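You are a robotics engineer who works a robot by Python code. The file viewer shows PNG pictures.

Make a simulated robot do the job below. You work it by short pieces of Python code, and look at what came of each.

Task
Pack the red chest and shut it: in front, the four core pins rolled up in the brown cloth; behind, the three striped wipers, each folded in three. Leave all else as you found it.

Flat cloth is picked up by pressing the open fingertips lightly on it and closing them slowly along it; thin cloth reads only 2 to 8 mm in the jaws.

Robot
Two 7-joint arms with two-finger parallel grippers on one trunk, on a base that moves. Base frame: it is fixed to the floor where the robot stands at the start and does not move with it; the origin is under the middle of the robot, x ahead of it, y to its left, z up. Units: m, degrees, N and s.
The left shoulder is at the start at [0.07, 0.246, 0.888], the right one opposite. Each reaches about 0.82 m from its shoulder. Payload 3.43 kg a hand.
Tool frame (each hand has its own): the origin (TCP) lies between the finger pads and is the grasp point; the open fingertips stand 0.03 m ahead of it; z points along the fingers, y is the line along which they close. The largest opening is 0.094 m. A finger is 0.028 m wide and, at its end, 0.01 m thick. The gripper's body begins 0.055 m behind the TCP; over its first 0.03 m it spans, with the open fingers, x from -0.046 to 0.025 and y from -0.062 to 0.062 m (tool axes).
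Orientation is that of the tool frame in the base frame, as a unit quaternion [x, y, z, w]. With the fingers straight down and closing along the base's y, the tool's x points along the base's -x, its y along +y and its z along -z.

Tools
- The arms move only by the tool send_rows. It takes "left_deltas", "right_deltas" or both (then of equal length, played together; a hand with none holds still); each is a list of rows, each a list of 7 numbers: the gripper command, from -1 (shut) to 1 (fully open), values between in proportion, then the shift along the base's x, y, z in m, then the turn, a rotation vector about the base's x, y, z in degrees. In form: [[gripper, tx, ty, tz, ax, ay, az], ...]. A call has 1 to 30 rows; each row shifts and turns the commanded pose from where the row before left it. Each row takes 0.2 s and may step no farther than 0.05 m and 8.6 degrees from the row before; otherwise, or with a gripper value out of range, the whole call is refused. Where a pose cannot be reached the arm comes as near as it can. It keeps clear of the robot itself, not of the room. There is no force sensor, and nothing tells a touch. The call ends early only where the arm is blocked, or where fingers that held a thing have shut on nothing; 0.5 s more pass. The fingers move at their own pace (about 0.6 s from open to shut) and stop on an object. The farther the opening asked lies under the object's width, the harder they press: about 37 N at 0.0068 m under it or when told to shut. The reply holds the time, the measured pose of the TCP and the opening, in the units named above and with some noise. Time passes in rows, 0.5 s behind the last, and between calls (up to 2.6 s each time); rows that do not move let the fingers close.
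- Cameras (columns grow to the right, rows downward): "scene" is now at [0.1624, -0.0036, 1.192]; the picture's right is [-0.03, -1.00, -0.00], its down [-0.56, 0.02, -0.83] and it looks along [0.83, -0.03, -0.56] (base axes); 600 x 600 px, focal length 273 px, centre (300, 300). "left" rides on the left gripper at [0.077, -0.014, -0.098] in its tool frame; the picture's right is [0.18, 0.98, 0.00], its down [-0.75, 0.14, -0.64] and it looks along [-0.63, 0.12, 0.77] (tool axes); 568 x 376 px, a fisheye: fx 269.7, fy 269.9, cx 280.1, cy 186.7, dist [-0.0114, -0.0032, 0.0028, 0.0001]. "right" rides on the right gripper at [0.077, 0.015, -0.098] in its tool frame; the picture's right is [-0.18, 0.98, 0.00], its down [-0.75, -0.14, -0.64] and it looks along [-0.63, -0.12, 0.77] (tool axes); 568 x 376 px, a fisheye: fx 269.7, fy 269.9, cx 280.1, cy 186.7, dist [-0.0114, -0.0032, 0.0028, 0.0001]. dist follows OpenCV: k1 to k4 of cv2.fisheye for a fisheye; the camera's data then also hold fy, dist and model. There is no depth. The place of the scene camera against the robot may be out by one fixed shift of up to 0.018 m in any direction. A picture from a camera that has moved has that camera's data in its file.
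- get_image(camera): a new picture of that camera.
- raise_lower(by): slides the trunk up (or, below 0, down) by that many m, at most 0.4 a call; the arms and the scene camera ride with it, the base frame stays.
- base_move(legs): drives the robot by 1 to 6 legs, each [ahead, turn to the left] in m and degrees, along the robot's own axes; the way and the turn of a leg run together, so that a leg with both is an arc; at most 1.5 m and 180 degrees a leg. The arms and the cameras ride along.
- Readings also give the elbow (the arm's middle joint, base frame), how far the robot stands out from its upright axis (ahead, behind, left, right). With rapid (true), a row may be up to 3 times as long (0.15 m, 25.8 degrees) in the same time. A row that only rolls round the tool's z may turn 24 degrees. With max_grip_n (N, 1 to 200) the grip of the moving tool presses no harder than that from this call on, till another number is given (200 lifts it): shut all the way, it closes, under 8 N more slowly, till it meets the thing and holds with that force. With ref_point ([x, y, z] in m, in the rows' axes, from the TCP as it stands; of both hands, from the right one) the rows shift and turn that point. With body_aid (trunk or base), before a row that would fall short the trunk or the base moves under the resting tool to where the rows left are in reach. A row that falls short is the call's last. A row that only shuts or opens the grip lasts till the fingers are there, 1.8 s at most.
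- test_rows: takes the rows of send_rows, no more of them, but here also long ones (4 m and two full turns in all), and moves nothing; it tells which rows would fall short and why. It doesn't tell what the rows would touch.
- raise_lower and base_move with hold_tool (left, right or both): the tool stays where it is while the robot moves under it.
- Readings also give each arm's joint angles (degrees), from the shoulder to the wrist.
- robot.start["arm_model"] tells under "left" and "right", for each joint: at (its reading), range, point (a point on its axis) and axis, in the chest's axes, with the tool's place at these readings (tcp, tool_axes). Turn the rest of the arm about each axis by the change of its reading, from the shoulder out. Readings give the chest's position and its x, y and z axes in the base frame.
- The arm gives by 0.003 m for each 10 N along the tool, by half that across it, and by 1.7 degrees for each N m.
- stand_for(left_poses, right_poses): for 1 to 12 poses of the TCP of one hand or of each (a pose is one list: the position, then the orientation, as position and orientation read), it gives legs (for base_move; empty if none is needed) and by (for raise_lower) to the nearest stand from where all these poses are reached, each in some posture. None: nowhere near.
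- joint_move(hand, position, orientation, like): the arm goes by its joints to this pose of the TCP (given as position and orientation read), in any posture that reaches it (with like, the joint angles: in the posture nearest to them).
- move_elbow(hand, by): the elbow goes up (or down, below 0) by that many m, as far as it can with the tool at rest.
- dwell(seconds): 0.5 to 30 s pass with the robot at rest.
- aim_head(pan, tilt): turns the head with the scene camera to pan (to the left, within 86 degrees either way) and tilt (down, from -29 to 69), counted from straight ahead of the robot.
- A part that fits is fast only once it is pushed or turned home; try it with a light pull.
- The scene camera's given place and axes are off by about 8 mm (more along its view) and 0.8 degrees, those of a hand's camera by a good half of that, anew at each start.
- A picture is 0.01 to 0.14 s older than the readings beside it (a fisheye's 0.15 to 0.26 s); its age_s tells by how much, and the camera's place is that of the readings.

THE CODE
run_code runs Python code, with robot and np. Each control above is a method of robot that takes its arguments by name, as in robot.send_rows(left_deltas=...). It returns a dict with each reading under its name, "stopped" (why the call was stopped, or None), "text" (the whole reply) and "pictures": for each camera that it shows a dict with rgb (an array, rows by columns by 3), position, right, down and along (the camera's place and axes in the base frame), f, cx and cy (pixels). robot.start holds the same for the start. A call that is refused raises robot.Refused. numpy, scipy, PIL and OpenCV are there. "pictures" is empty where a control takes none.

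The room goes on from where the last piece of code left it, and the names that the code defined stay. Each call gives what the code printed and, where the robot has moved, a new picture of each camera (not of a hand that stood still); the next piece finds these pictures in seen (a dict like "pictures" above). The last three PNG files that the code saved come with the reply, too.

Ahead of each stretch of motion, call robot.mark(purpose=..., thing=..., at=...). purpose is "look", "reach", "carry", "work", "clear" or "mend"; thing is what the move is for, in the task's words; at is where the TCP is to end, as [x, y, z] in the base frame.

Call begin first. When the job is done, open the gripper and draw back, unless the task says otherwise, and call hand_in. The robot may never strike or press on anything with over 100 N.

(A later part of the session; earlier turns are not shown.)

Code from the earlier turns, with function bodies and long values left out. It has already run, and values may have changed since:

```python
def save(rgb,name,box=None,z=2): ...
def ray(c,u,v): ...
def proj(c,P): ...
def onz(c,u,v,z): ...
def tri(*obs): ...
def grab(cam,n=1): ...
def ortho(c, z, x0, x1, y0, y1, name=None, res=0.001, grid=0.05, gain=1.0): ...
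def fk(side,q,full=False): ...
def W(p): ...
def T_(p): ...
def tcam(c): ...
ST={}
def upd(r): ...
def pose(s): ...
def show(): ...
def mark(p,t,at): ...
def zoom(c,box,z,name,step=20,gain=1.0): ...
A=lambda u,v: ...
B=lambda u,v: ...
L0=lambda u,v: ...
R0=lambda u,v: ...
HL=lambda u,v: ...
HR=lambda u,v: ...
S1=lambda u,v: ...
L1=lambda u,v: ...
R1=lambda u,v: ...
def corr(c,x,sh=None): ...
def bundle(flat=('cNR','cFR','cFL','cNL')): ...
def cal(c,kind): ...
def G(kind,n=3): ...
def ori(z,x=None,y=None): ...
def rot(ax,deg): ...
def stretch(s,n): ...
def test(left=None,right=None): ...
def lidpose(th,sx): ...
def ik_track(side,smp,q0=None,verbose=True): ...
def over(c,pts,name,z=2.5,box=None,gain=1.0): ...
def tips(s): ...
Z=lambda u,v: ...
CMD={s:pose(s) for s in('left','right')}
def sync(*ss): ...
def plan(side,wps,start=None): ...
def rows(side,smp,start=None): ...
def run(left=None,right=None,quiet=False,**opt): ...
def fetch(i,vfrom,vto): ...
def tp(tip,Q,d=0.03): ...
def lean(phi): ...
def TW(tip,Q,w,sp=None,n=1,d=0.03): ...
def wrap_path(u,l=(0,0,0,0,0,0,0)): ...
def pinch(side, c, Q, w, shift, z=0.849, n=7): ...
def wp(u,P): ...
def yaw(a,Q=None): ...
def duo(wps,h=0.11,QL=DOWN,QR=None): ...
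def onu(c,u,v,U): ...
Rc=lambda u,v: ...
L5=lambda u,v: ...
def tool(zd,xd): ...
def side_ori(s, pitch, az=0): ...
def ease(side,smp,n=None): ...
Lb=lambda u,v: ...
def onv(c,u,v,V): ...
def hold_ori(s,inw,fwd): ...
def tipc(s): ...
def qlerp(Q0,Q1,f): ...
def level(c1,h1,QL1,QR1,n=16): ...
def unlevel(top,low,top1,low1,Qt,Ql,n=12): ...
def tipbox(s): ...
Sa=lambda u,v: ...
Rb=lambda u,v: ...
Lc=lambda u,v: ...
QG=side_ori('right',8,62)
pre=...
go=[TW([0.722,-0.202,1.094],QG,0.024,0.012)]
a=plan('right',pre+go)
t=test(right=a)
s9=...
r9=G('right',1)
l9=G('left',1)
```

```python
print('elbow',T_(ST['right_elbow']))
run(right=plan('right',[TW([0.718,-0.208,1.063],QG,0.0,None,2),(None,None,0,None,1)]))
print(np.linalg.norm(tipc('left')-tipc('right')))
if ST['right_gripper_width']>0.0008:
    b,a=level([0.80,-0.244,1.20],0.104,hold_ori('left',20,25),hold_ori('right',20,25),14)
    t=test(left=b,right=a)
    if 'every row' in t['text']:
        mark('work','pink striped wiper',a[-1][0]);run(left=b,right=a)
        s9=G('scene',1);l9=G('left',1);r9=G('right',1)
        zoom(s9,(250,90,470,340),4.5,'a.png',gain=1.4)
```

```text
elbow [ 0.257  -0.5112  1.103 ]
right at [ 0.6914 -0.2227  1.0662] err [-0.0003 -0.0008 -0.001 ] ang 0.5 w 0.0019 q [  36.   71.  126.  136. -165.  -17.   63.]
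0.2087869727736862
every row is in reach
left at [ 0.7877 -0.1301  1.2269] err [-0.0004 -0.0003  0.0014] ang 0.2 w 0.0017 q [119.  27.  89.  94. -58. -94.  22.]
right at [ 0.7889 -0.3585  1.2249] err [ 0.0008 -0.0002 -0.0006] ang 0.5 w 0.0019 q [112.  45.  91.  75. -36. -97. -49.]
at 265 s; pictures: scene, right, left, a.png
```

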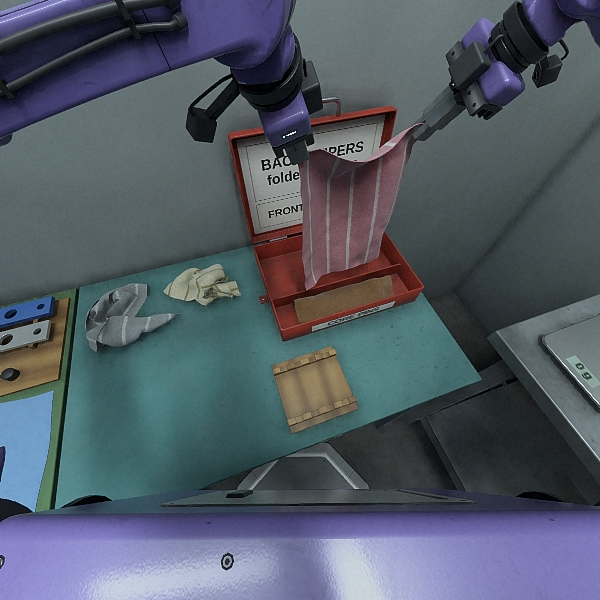

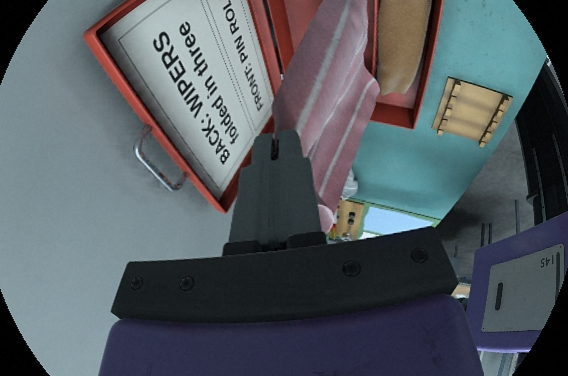

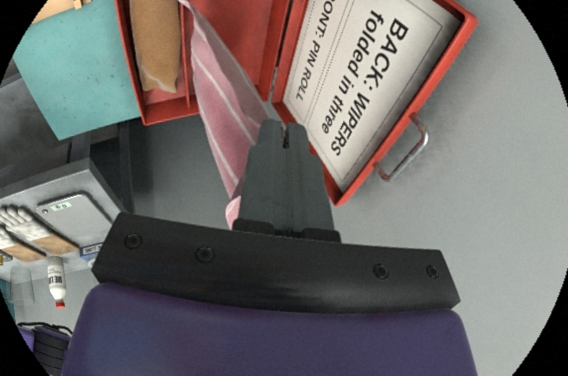

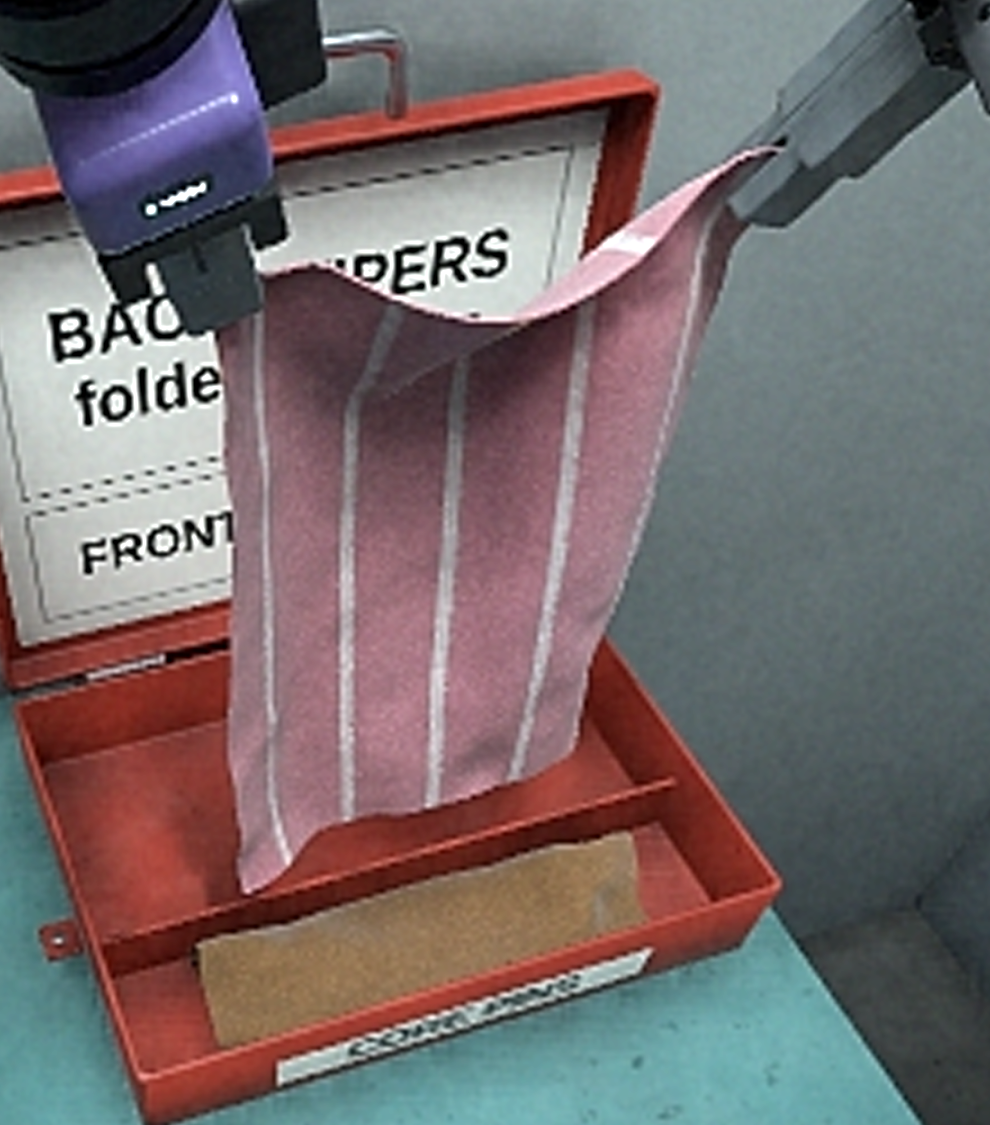

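```python
def pair(wps,QL=None,QR=None,vc=-0.244):
    # wps: (u,z,half,rows[,fwd,inw]) of the fingertips
    L=[];Rr=[]
    for u,z,h,n,*o in wps:
        ql,qr=(hold_ori('left',o[1],o[0]),hold_ori('right',o[1],o[0])) if o else (CMD['left'][1] if not L else L[-1][1],CMD['right'][1] if not Rr else Rr[-1][1])
        L.append(TW([u,vc+h,z],ql,None,0.045,n));Rr.append(TW([u,vc-h,z],qr,None,0.045,n))
    return dict(left=plan('left',L),right=plan('right',Rr))
run(**pair([(0.82,1.19,0.113,5)]))
upd(robot.dwell(seconds=1.5))
s9=G('scene',1);l9=G('left',1);r9=G('right',1)
zoom(s9,(250,90,470,340),4.5,'a.png',gain=1.4);zoom(l9,(140,0,340,240),4,'b.png',gain=1.1);zoom(r9,(230,0,430,240),4,'c.png',gain=1.3)
```

```text
left at [ 0.8073 -0.1213  1.2166] err [-0.0008 -0.0006  0.0011] ang 0.2 w 0.0017 q [117.  28.  89.  94. -60. -92.  19.]
right at [ 0.8087 -0.368   1.2149] err [ 0.0006 -0.0007 -0.0006] ang 0.5 w 0.0019 q [110.  42.  90.  69. -36. -96. -53.]
at 268 s; pictures: scene, right, left, a.png, b.png, c.png
```

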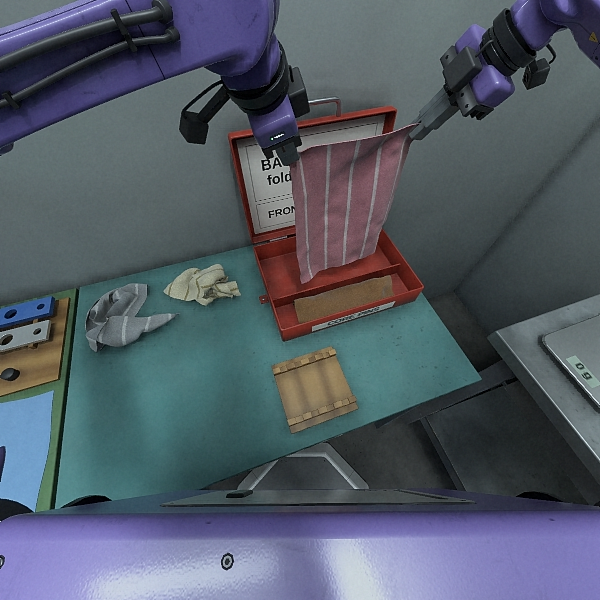

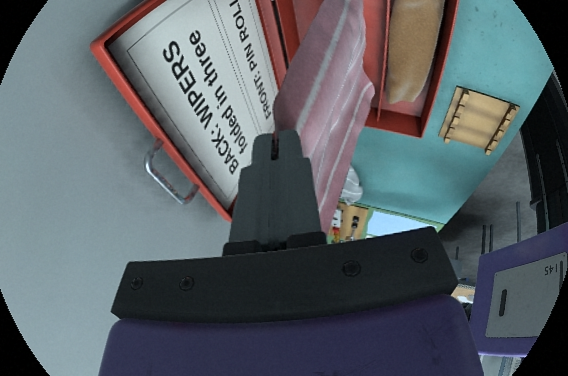

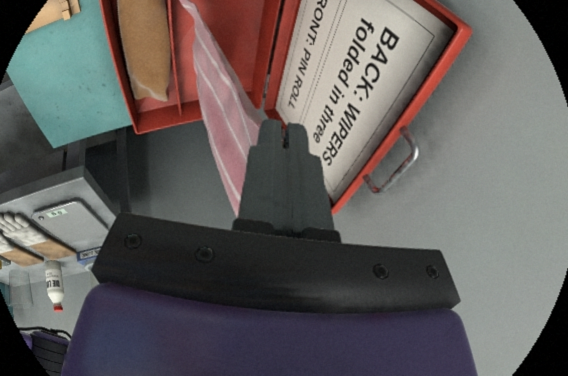

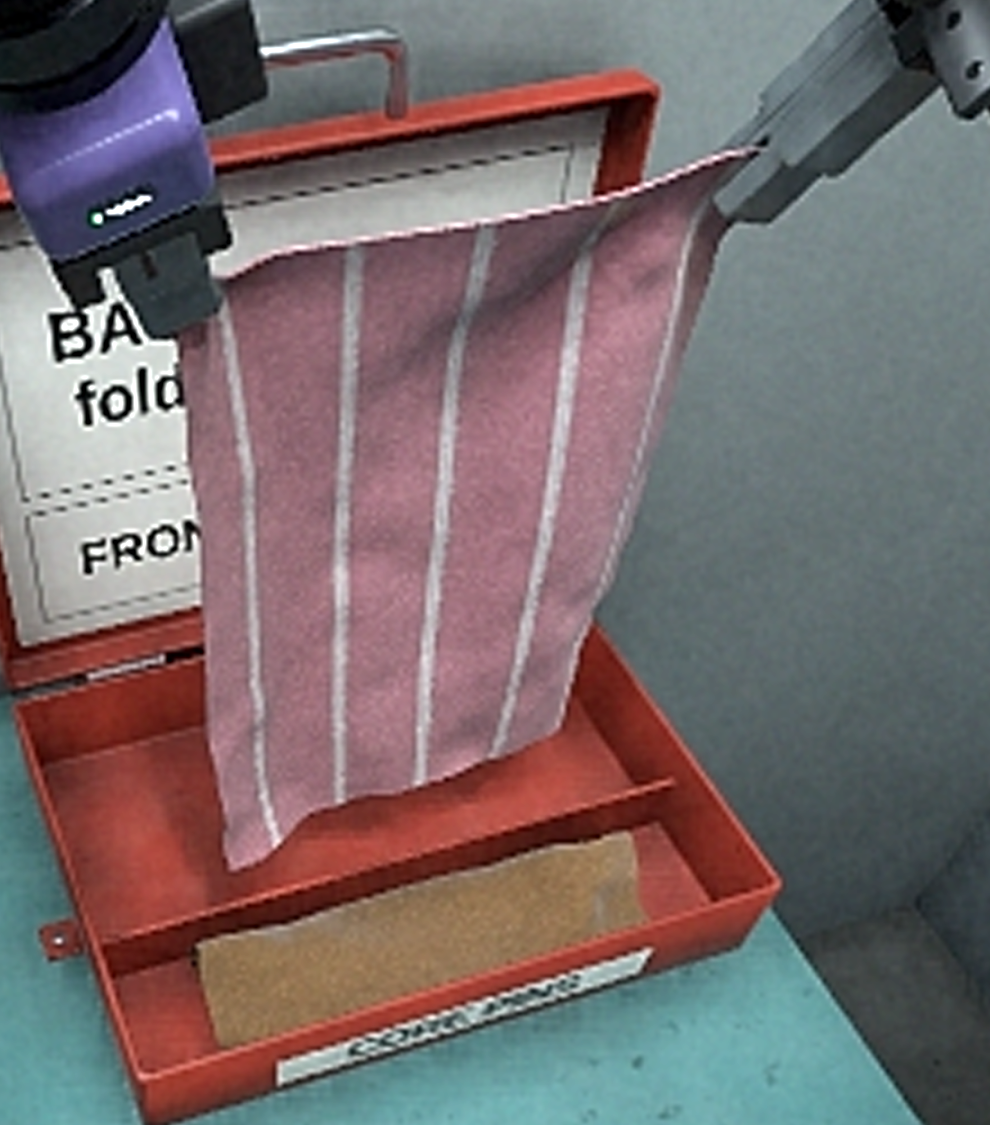

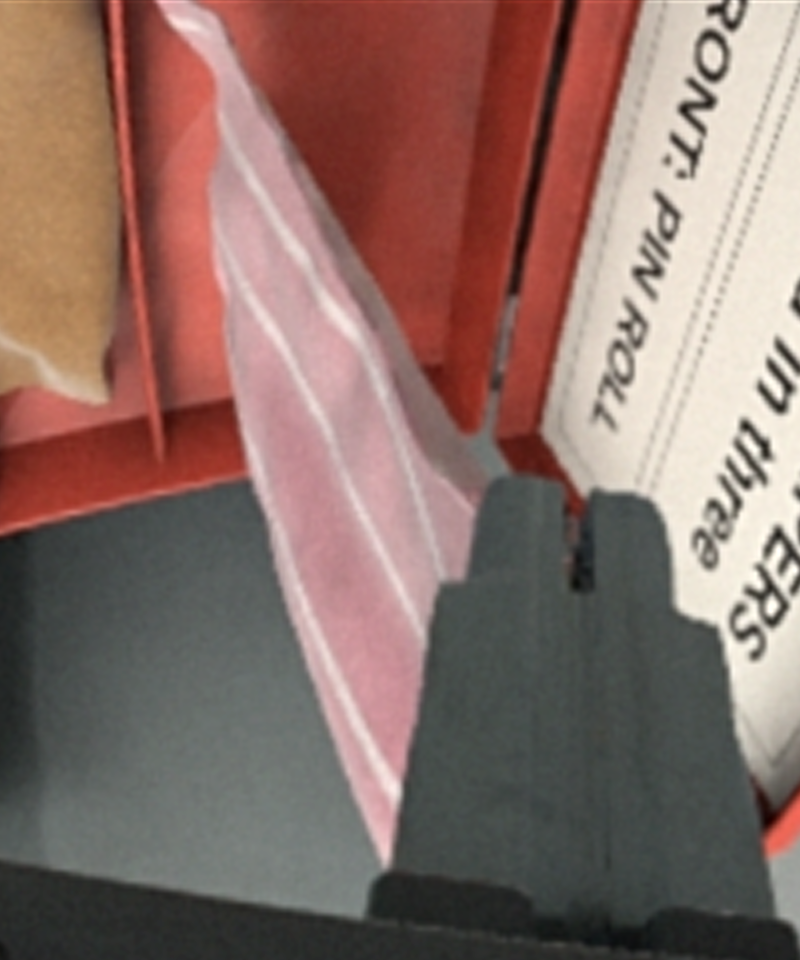

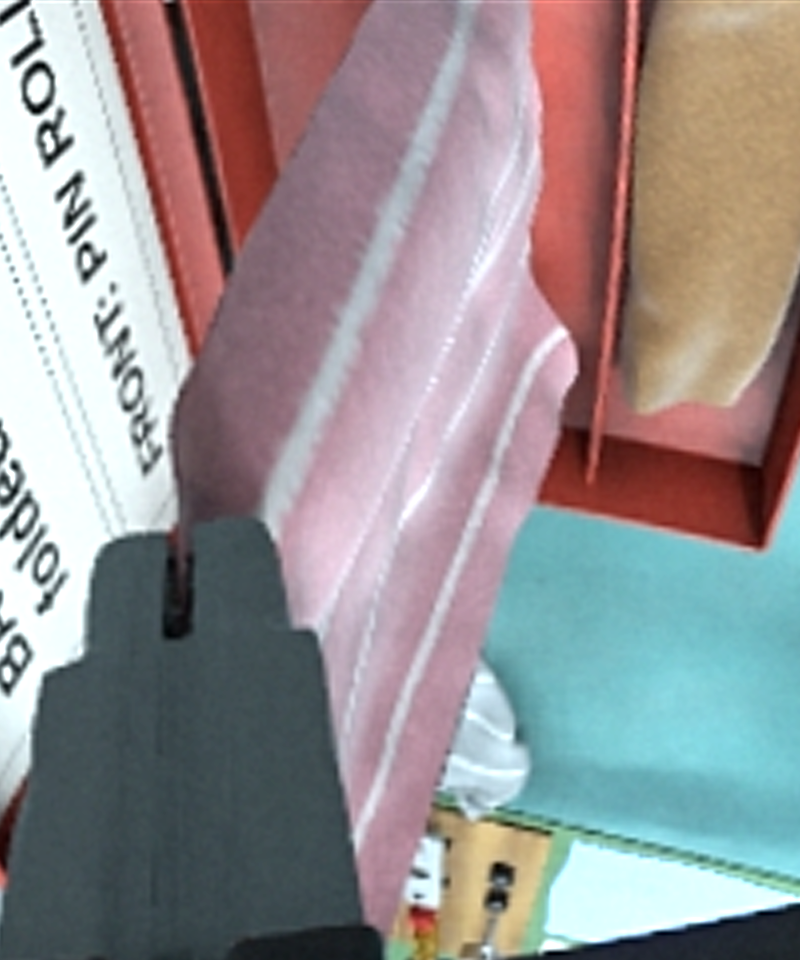

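```python
Sa=lambda u,v:(s9,250+u/4.5,90+v/4.5);Lb=lambda u,v:(l9,140+u/4,v/4);Rc=lambda u,v:(r9,230+u/4,v/4)
print('s1',tri(Sa(277,845),Rc(565,335),Lb(168,18)))
print('corner',tri(Sa(231,870),Rc(575,375)))
print('s2',tri(Sa(340,802),Lb(218,105),Rc(530,275)))
print('s3',tri(Sa(420,785),Lb(212,205)))
print('top',[onu(*Sa(u,v),0.815) for u,v in[(355,245),(487,226),(607,205)]])
```

```text
s1 (array([ 0.7966, -0.1729,  0.8843]), [0.0016, 0.0032, 0.0022])
corner (array([ 0.7931, -0.1452,  0.8781]), [0.0013, 0.0013])
s2 (array([ 0.8114, -0.2113,  0.8923]), [0.0061, 0.0025, 0.0048])
s3 (array([ 0.8104, -0.2654,  0.8802]), [0.0031, 0.0031])
top [array([ 0.815 , -0.1983,  1.1995]), array([ 0.815 , -0.2497,  1.1974]), array([ 0.815 , -0.2983,  1.1968])]
at 268 s; pictures: none, as the robot has not moved
```

```python
m=pair([(0.89,1.18,0.114,4),(0.93,1.15,0.114,4),(0.935,1.135,0.114,3)])
m={s:ease(s,m[s],13) for s in m}
t=test(**m)
mark('carry','pink striped wiper',m['right'][-1][0]);run(**m,quiet=True)
m=pair([(0.915,1.120,0.114,2),(0.872,1.100,0.114,4),(0.835,1.065,0.114,4),(0.808,1.030,0.114,4)])
mark('work','pink striped wiper',m['right'][-1][0]);run(**m)
def look3(box=(240,150,450,350)):
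    global s9,l9,r9
    s9=G('scene',2);l9=G('left',1);r9=G('right',1)
    zoom(s9,box,5,'a.png',gain=1.4);zoom(l9,(140,0,440,240),3.6,'b.png',gain=1.1);zoom(r9,(130,0,430,240),3.6,'c.png',gain=1.3)
look3()
```

```text
right hand would fall short: row 9 (row 9: the arm is stretched; short by 0.01 m and 0.0 degrees; the last pose is in reach with the trunk moved by 0.05 m; with body_aid the robot looks for a place from which the rows are in reach)
left at [ 0.7905 -0.1203  1.0697] err [-0.0056 -0.0006  0.0142] ang 0.2 w 0.0017 q [105.  32.  81. 107. -82. -79.  26.]
right at [ 0.7817 -0.3677  1.0751] err [-0.0144  0.0006  0.0196] ang 0.5 w 0.0019 q [102.  53.  82.  88. -49. -75. -60.]
at 274 s; pictures: scene, right, left, a.png, b.png, c.png
```

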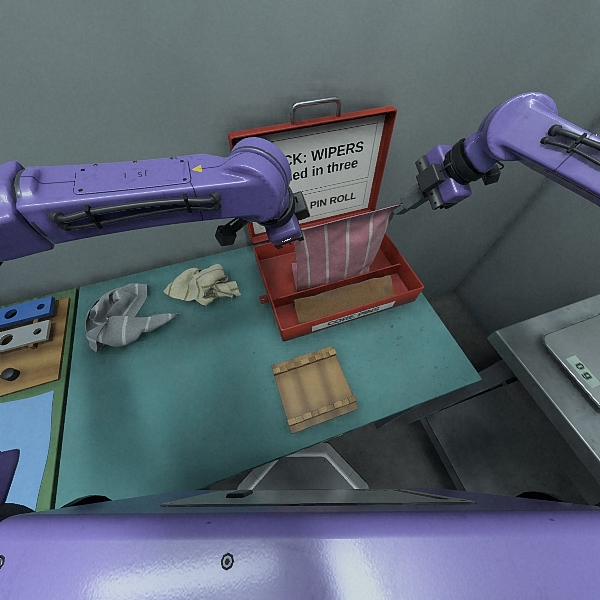

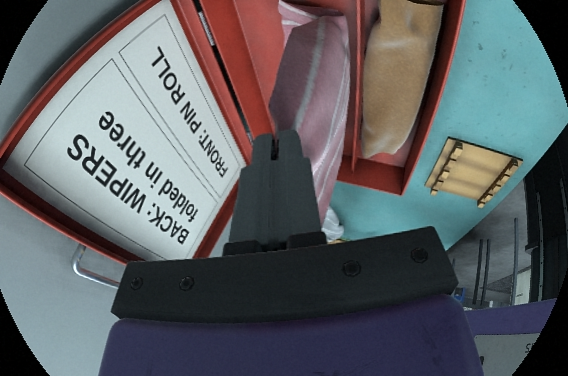

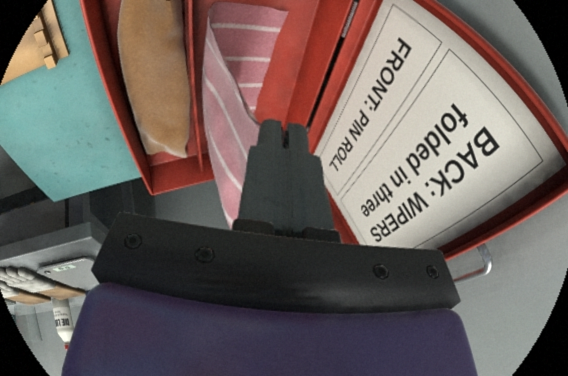

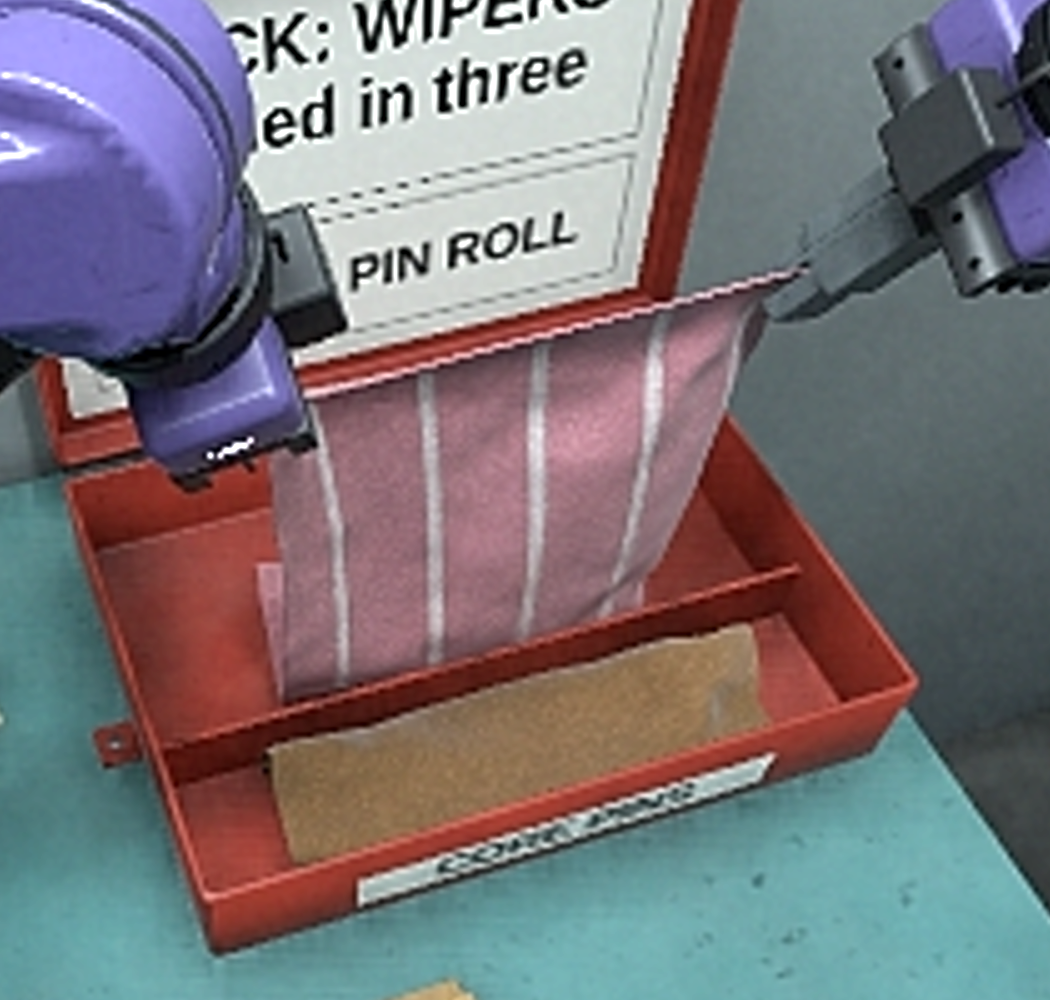

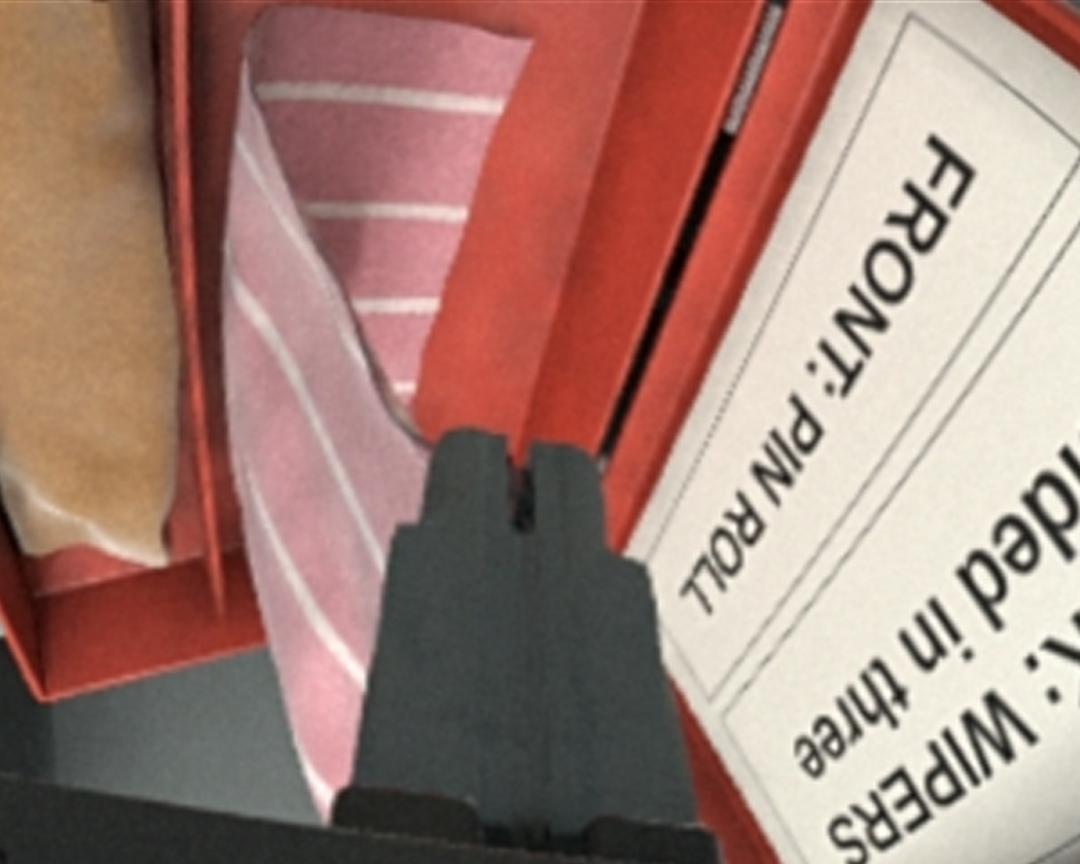

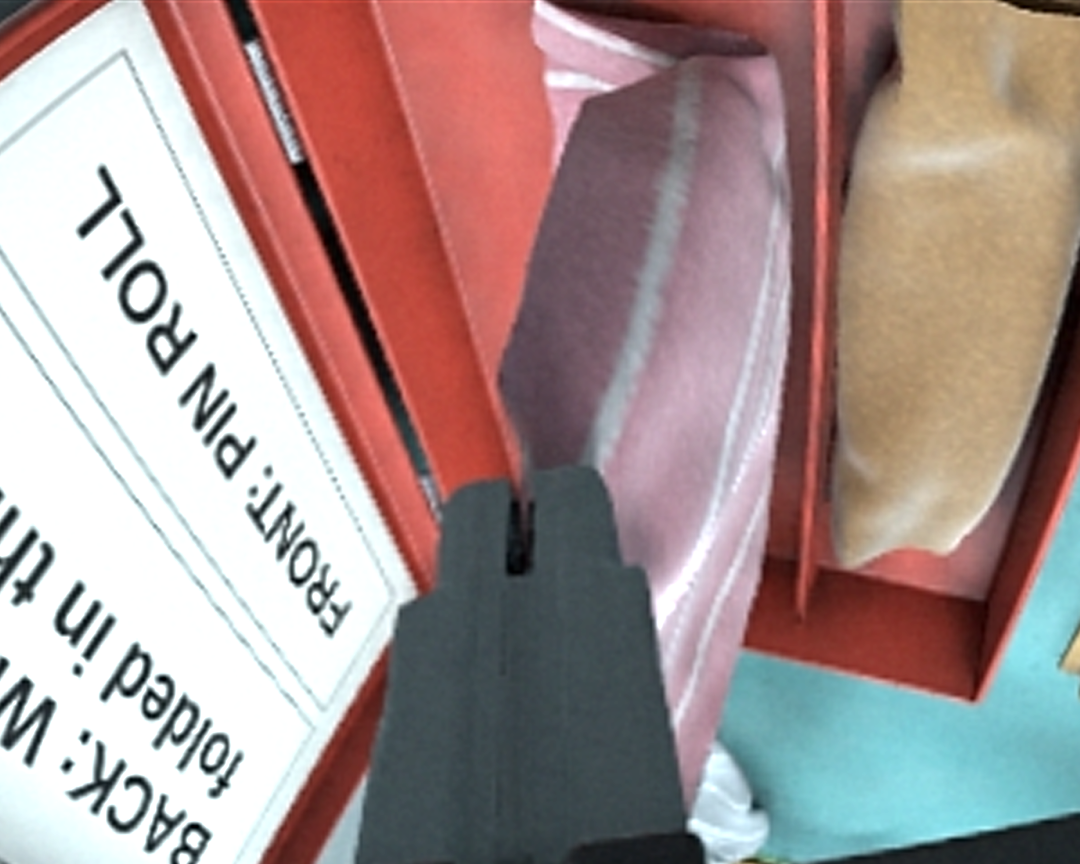

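```python
sync()
_run=run
def run(left=None,right=None,quiet=False,contact=False,**opt):
    r=_run(left,right,quiet,**opt)
    if 'short' in r['text']: print('SHORT:',[l for l in r['text'].split('\n') if 'short' in l]);sync(*[s for s,x in(('left',left),('right',right)) if x])
    return r
Lb=lambda u,v:(l9,140+u/3.6,v/3.6);Rc=lambda u,v:(r9,130+u/3.6,v/3.6)
print([onz(*Lb(u,v),0.823) for u,v in[(533,38),(503,105),(467,213),(440,305),(417,387),(290,5),(255,20)]])
print([onz(*Rc(u,v),0.823) for u,v in[(533,2),(546,78),(770,45)]])
print(tipc('left'),tipc('right'))
```

```text
[array([ 0.9032, -0.1543,  0.823 ]), array([ 0.8971, -0.1833,  0.823 ]), array([ 0.891 , -0.2336,  0.823 ]), array([ 0.8862, -0.2819,  0.823 ]), array([ 0.8814, -0.331 ,  0.823 ]), array([ 0.8158, -0.1387,  0.823 ]), array([ 0.8047, -0.1432,  0.823 ])]
[array([ 0.8837, -0.3565,  0.823 ]), array([ 0.8849, -0.3247,  0.823 ]), array([ 0.8025, -0.3416,  0.823 ])]
[ 0.8024 -0.1306  1.0442] [ 0.7936 -0.3576  1.0495]
at 274 s; pictures: none, as the robot has not moved
```

```python
def zf(wps,org,sk):
    # wps: (s ahead of the bottom edge towards me, tip z, half span, rows[, fwd, inw])
    e1=rot('z',sk)@[1,0,0];e2=rot('z',sk)@[0,1,0];L=[];Rr=[];ql,qr=CMD['left'][1],CMD['right'][1]
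    for s,z,h,n,*o in wps:
        if o: ql,qr=hold_ori('left',o[1],o[0]),hold_ori('right',o[1],o[0])
        c=np.array([*org,z])-e1*s;L.append(TW(c+e2*h,ql,None,0.045,n));Rr.append(TW(c-e2*h,qr,None,0.045,n))
    return dict(left=plan('left',L),right=plan('right',Rr))
ORG,SK=(0.892,-0.251),-5
m=zf([(0.097,1.027,0.114,3),(0.075,1.006,0.114,3),(0.03,0.968,0.114,4),(-0.010,0.935,0.114,4)],ORG,SK)
t=test(**m)
if 'every row' in t['text']: run(**m);look3()
```

```text
every row is in reach
left at [ 0.8993 -0.1278  0.9608] err [-0.0006  0.0002  0.0003] ang 0.0 w 0.0017 q [ 91.  26.  78.  82. -92. -63.   5.]
right at [ 0.879  -0.3751  0.9609] err [-0.0011  0.0004  0.0003] ang 0.1 w 0.0019 q [ 87.  31.  84.  53. -48. -68. -79.]
at 278 s; pictures: scene, right, left, a.png, b.png, c.png
```

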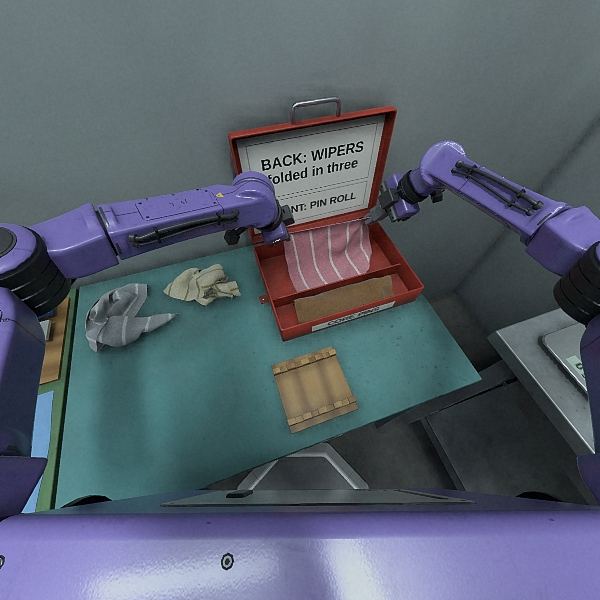

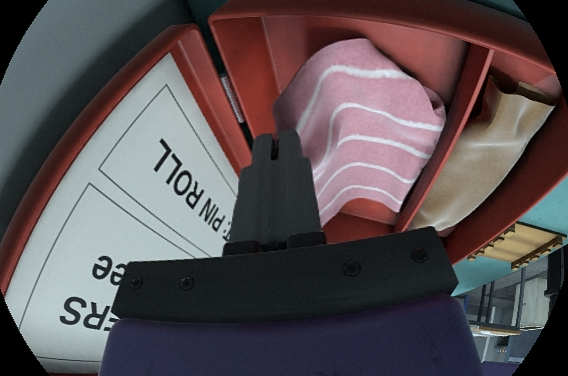

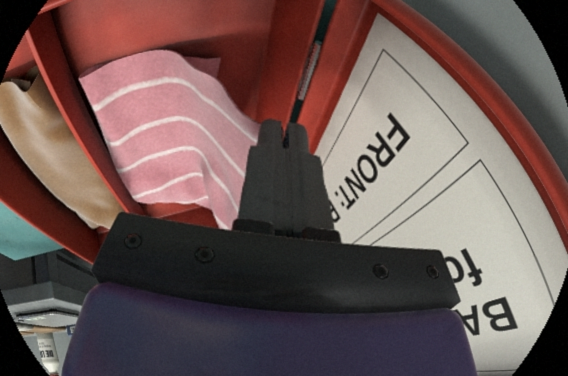

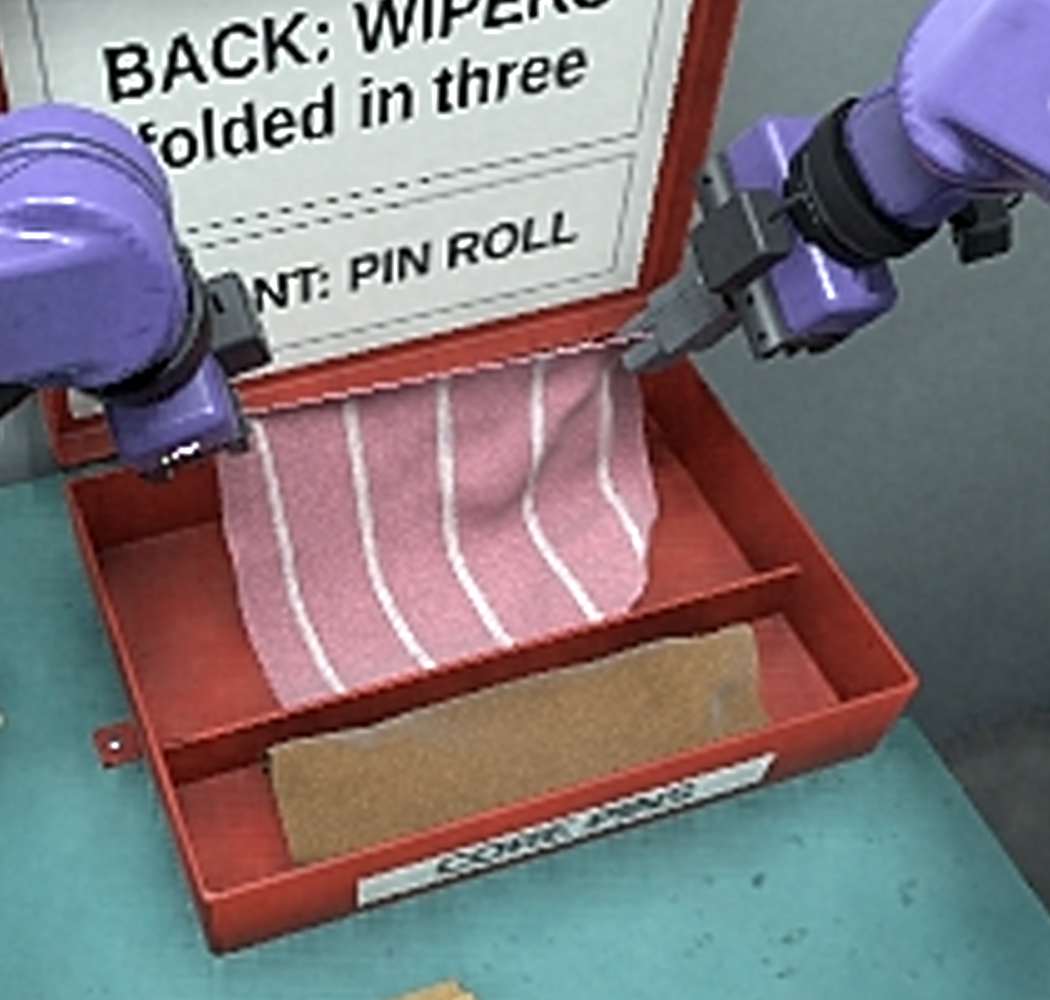

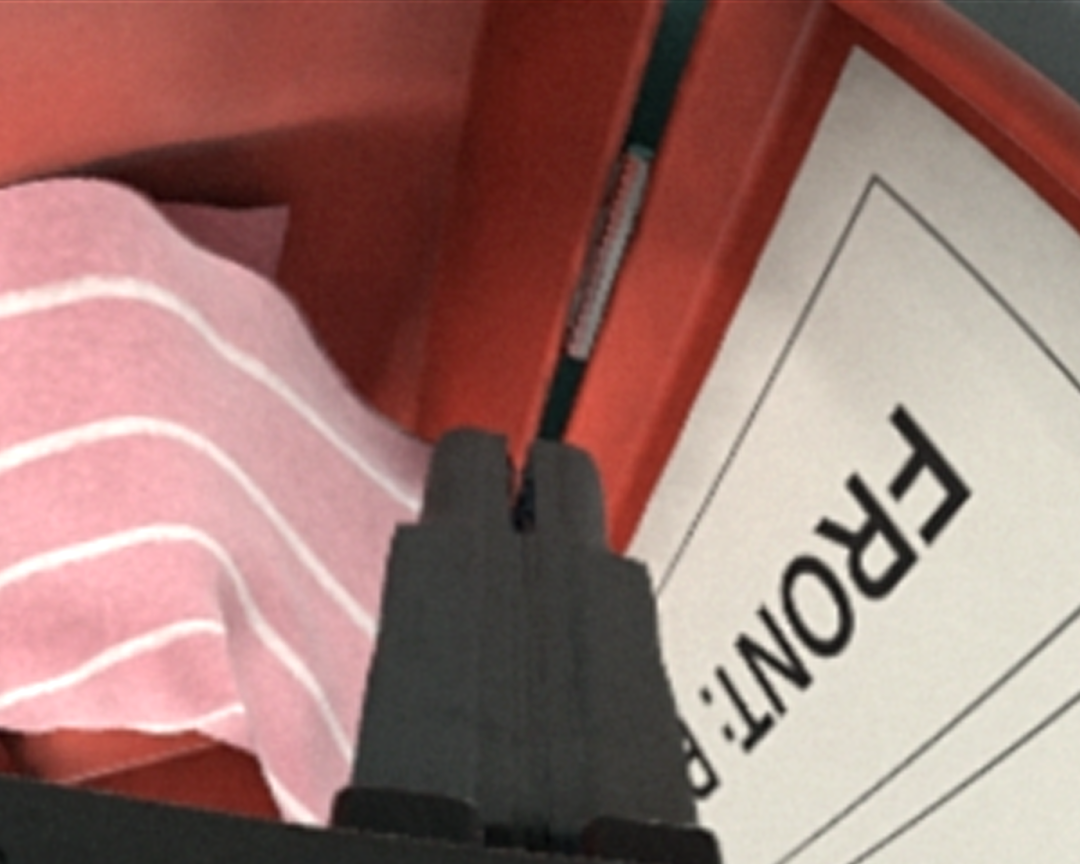

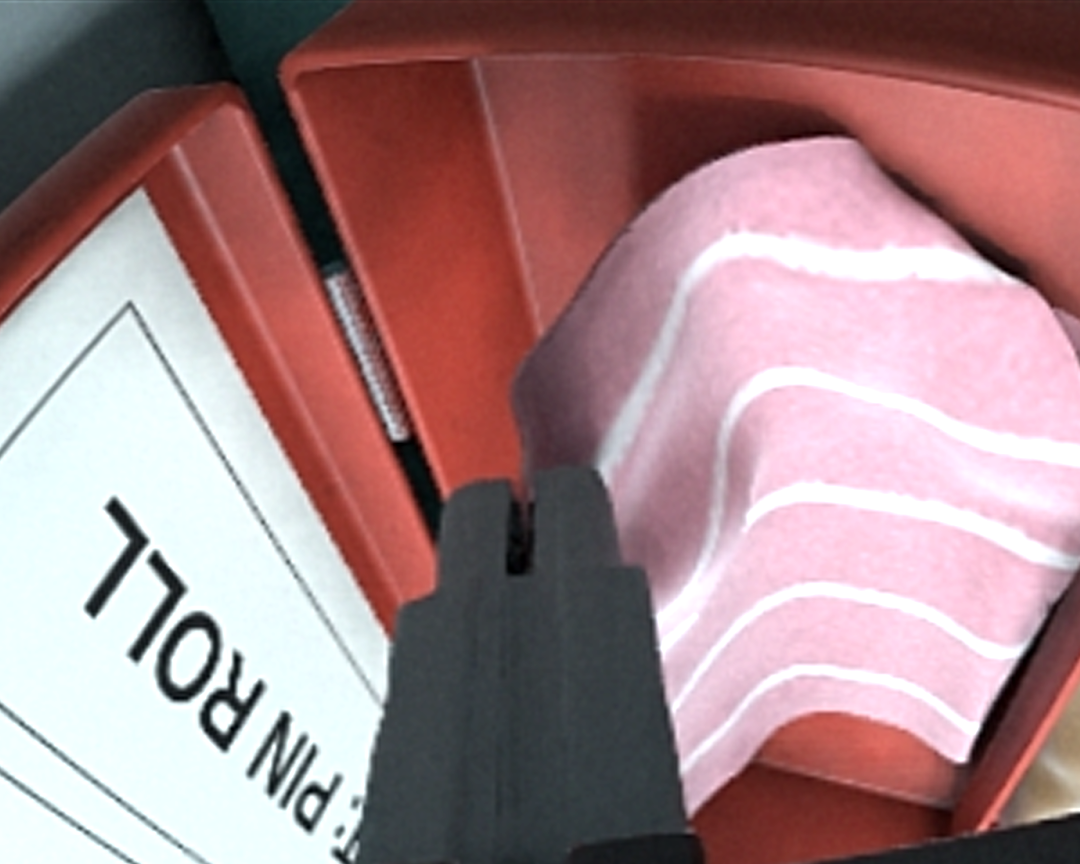

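```python
show()
```

```text
left [ 0.8993 -0.1278  0.9608] z [ 0.4  -0.34 -0.85] y [0.91 0.   0.43] w 0.0017 q [90.8, 25.9, 78.4, 82.0, -91.9, -62.7, 5.3]
right [ 0.879  -0.3751  0.9609] z [ 0.4   0.33 -0.85] y [-0.91  0.   -0.42] w 0.0019 q [86.8, 30.9, 83.5, 53.2, -47.6, -67.5, -79.4]
t 277.8 stopped None base [0.262, 0.0565, -11.1] chest [0.2703 0.0233 1.1875]
at 278 s; pictures: none, as the robot has not moved
```

```python
look3((230,170,470,400))
```

```text
at 278 s; pictures: a.png, b.png, c.png
```

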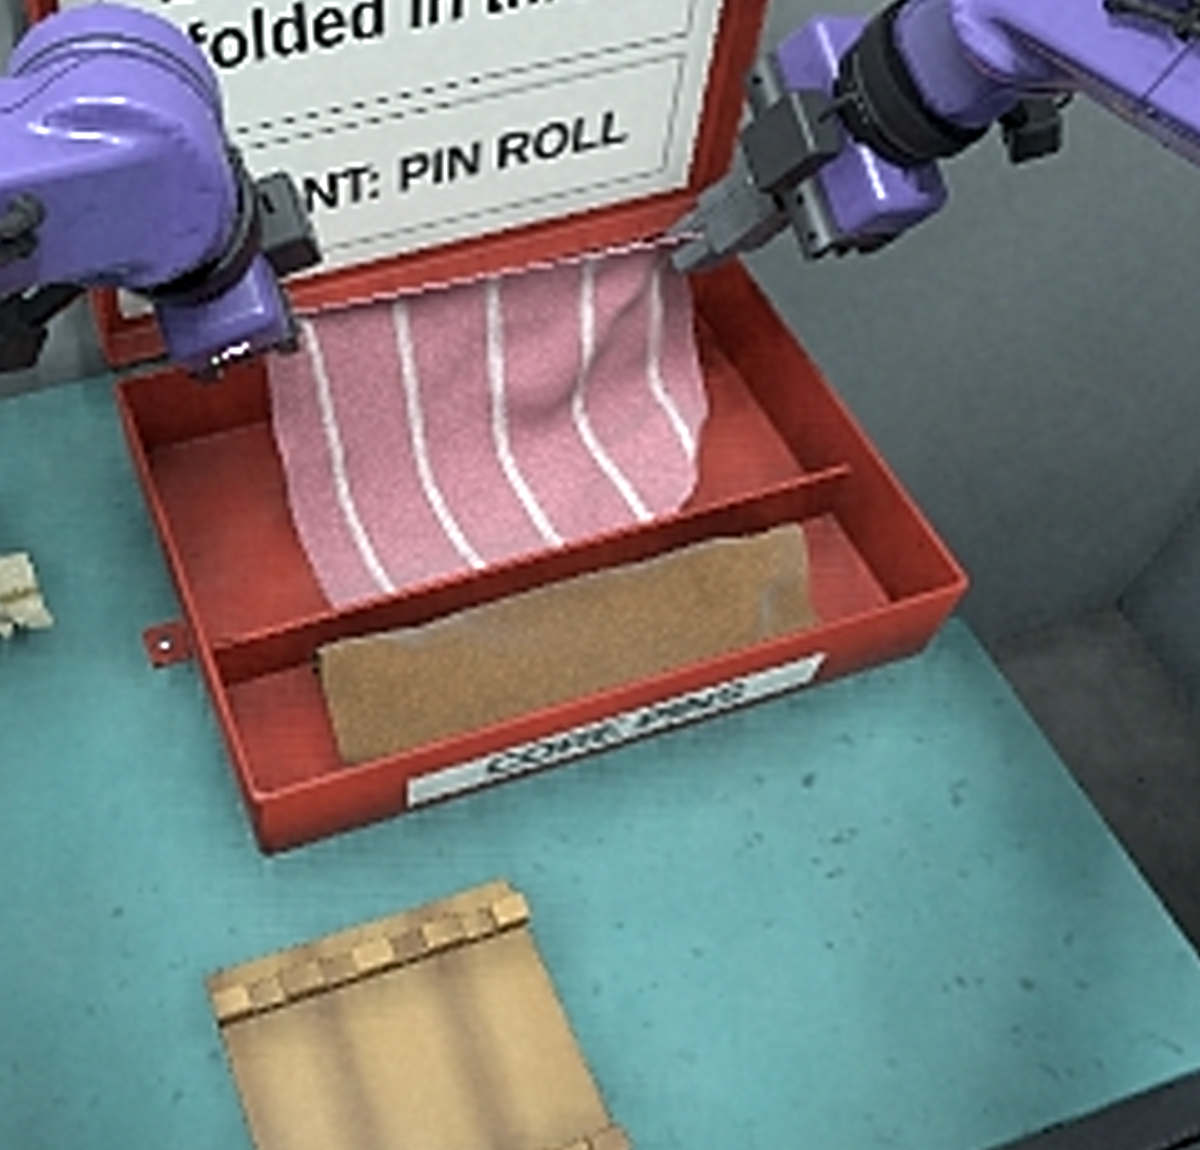

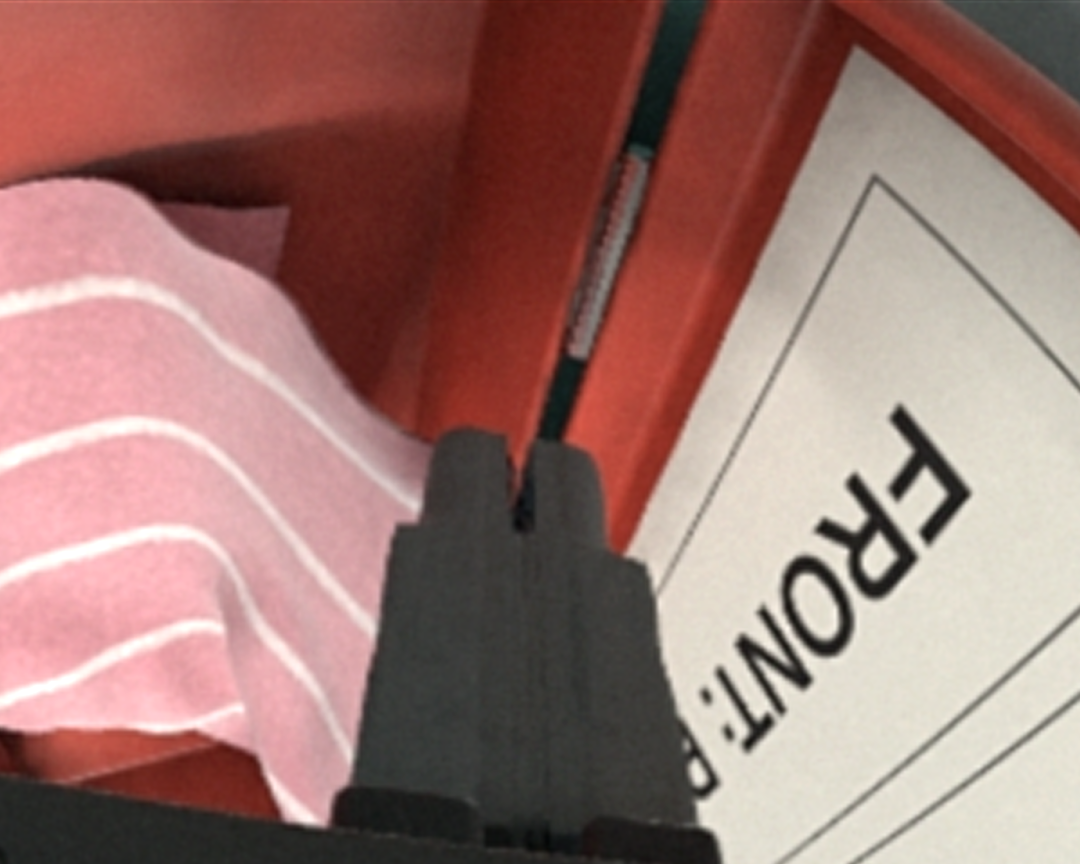

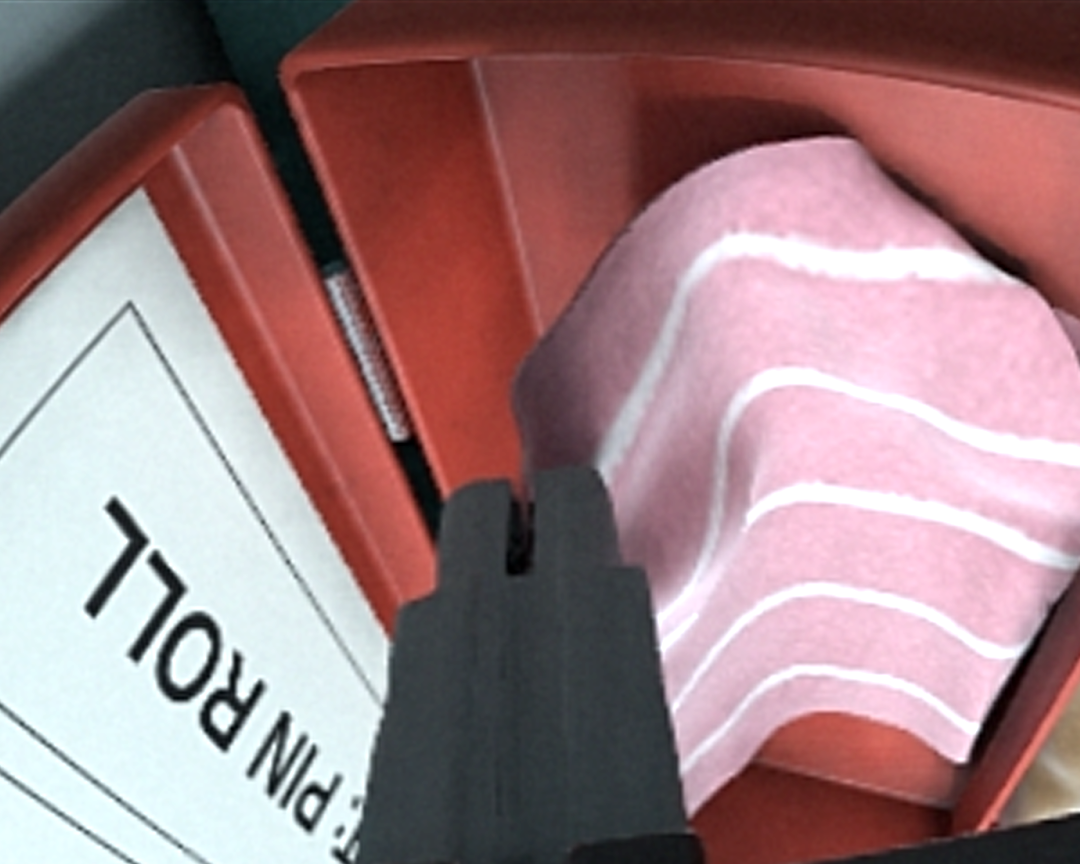

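```python
zoom(s9,(0,0,600,600),2,'a.png',gain=1.3)
p=zf([(-0.013,0.922,0.114,2),(0.015,0.914,0.114,3),(0.045,0.897,0.114,3),(0.068,0.875,0.114,3),(0.080,0.857,0.114,3)],ORG,SK)
t=test(**p)
for s in p:
    P,Q,w=p[s][-1];print(s,P,P+Q[:,2]*0.03,'cam',P+Q@[0.077,0,-0.098])
```

```text
every row is in reach
left [ 0.8102 -0.1202  0.8825] [ 0.8222 -0.1305  0.857 ] cam [ 0.7823 -0.0143  0.942 ]
right [ 0.7904 -0.3677  0.8826] [ 0.8024 -0.3576  0.857 ] cam [ 0.762  -0.4731  0.9428]
at 278 s; pictures: scene, a.png
```

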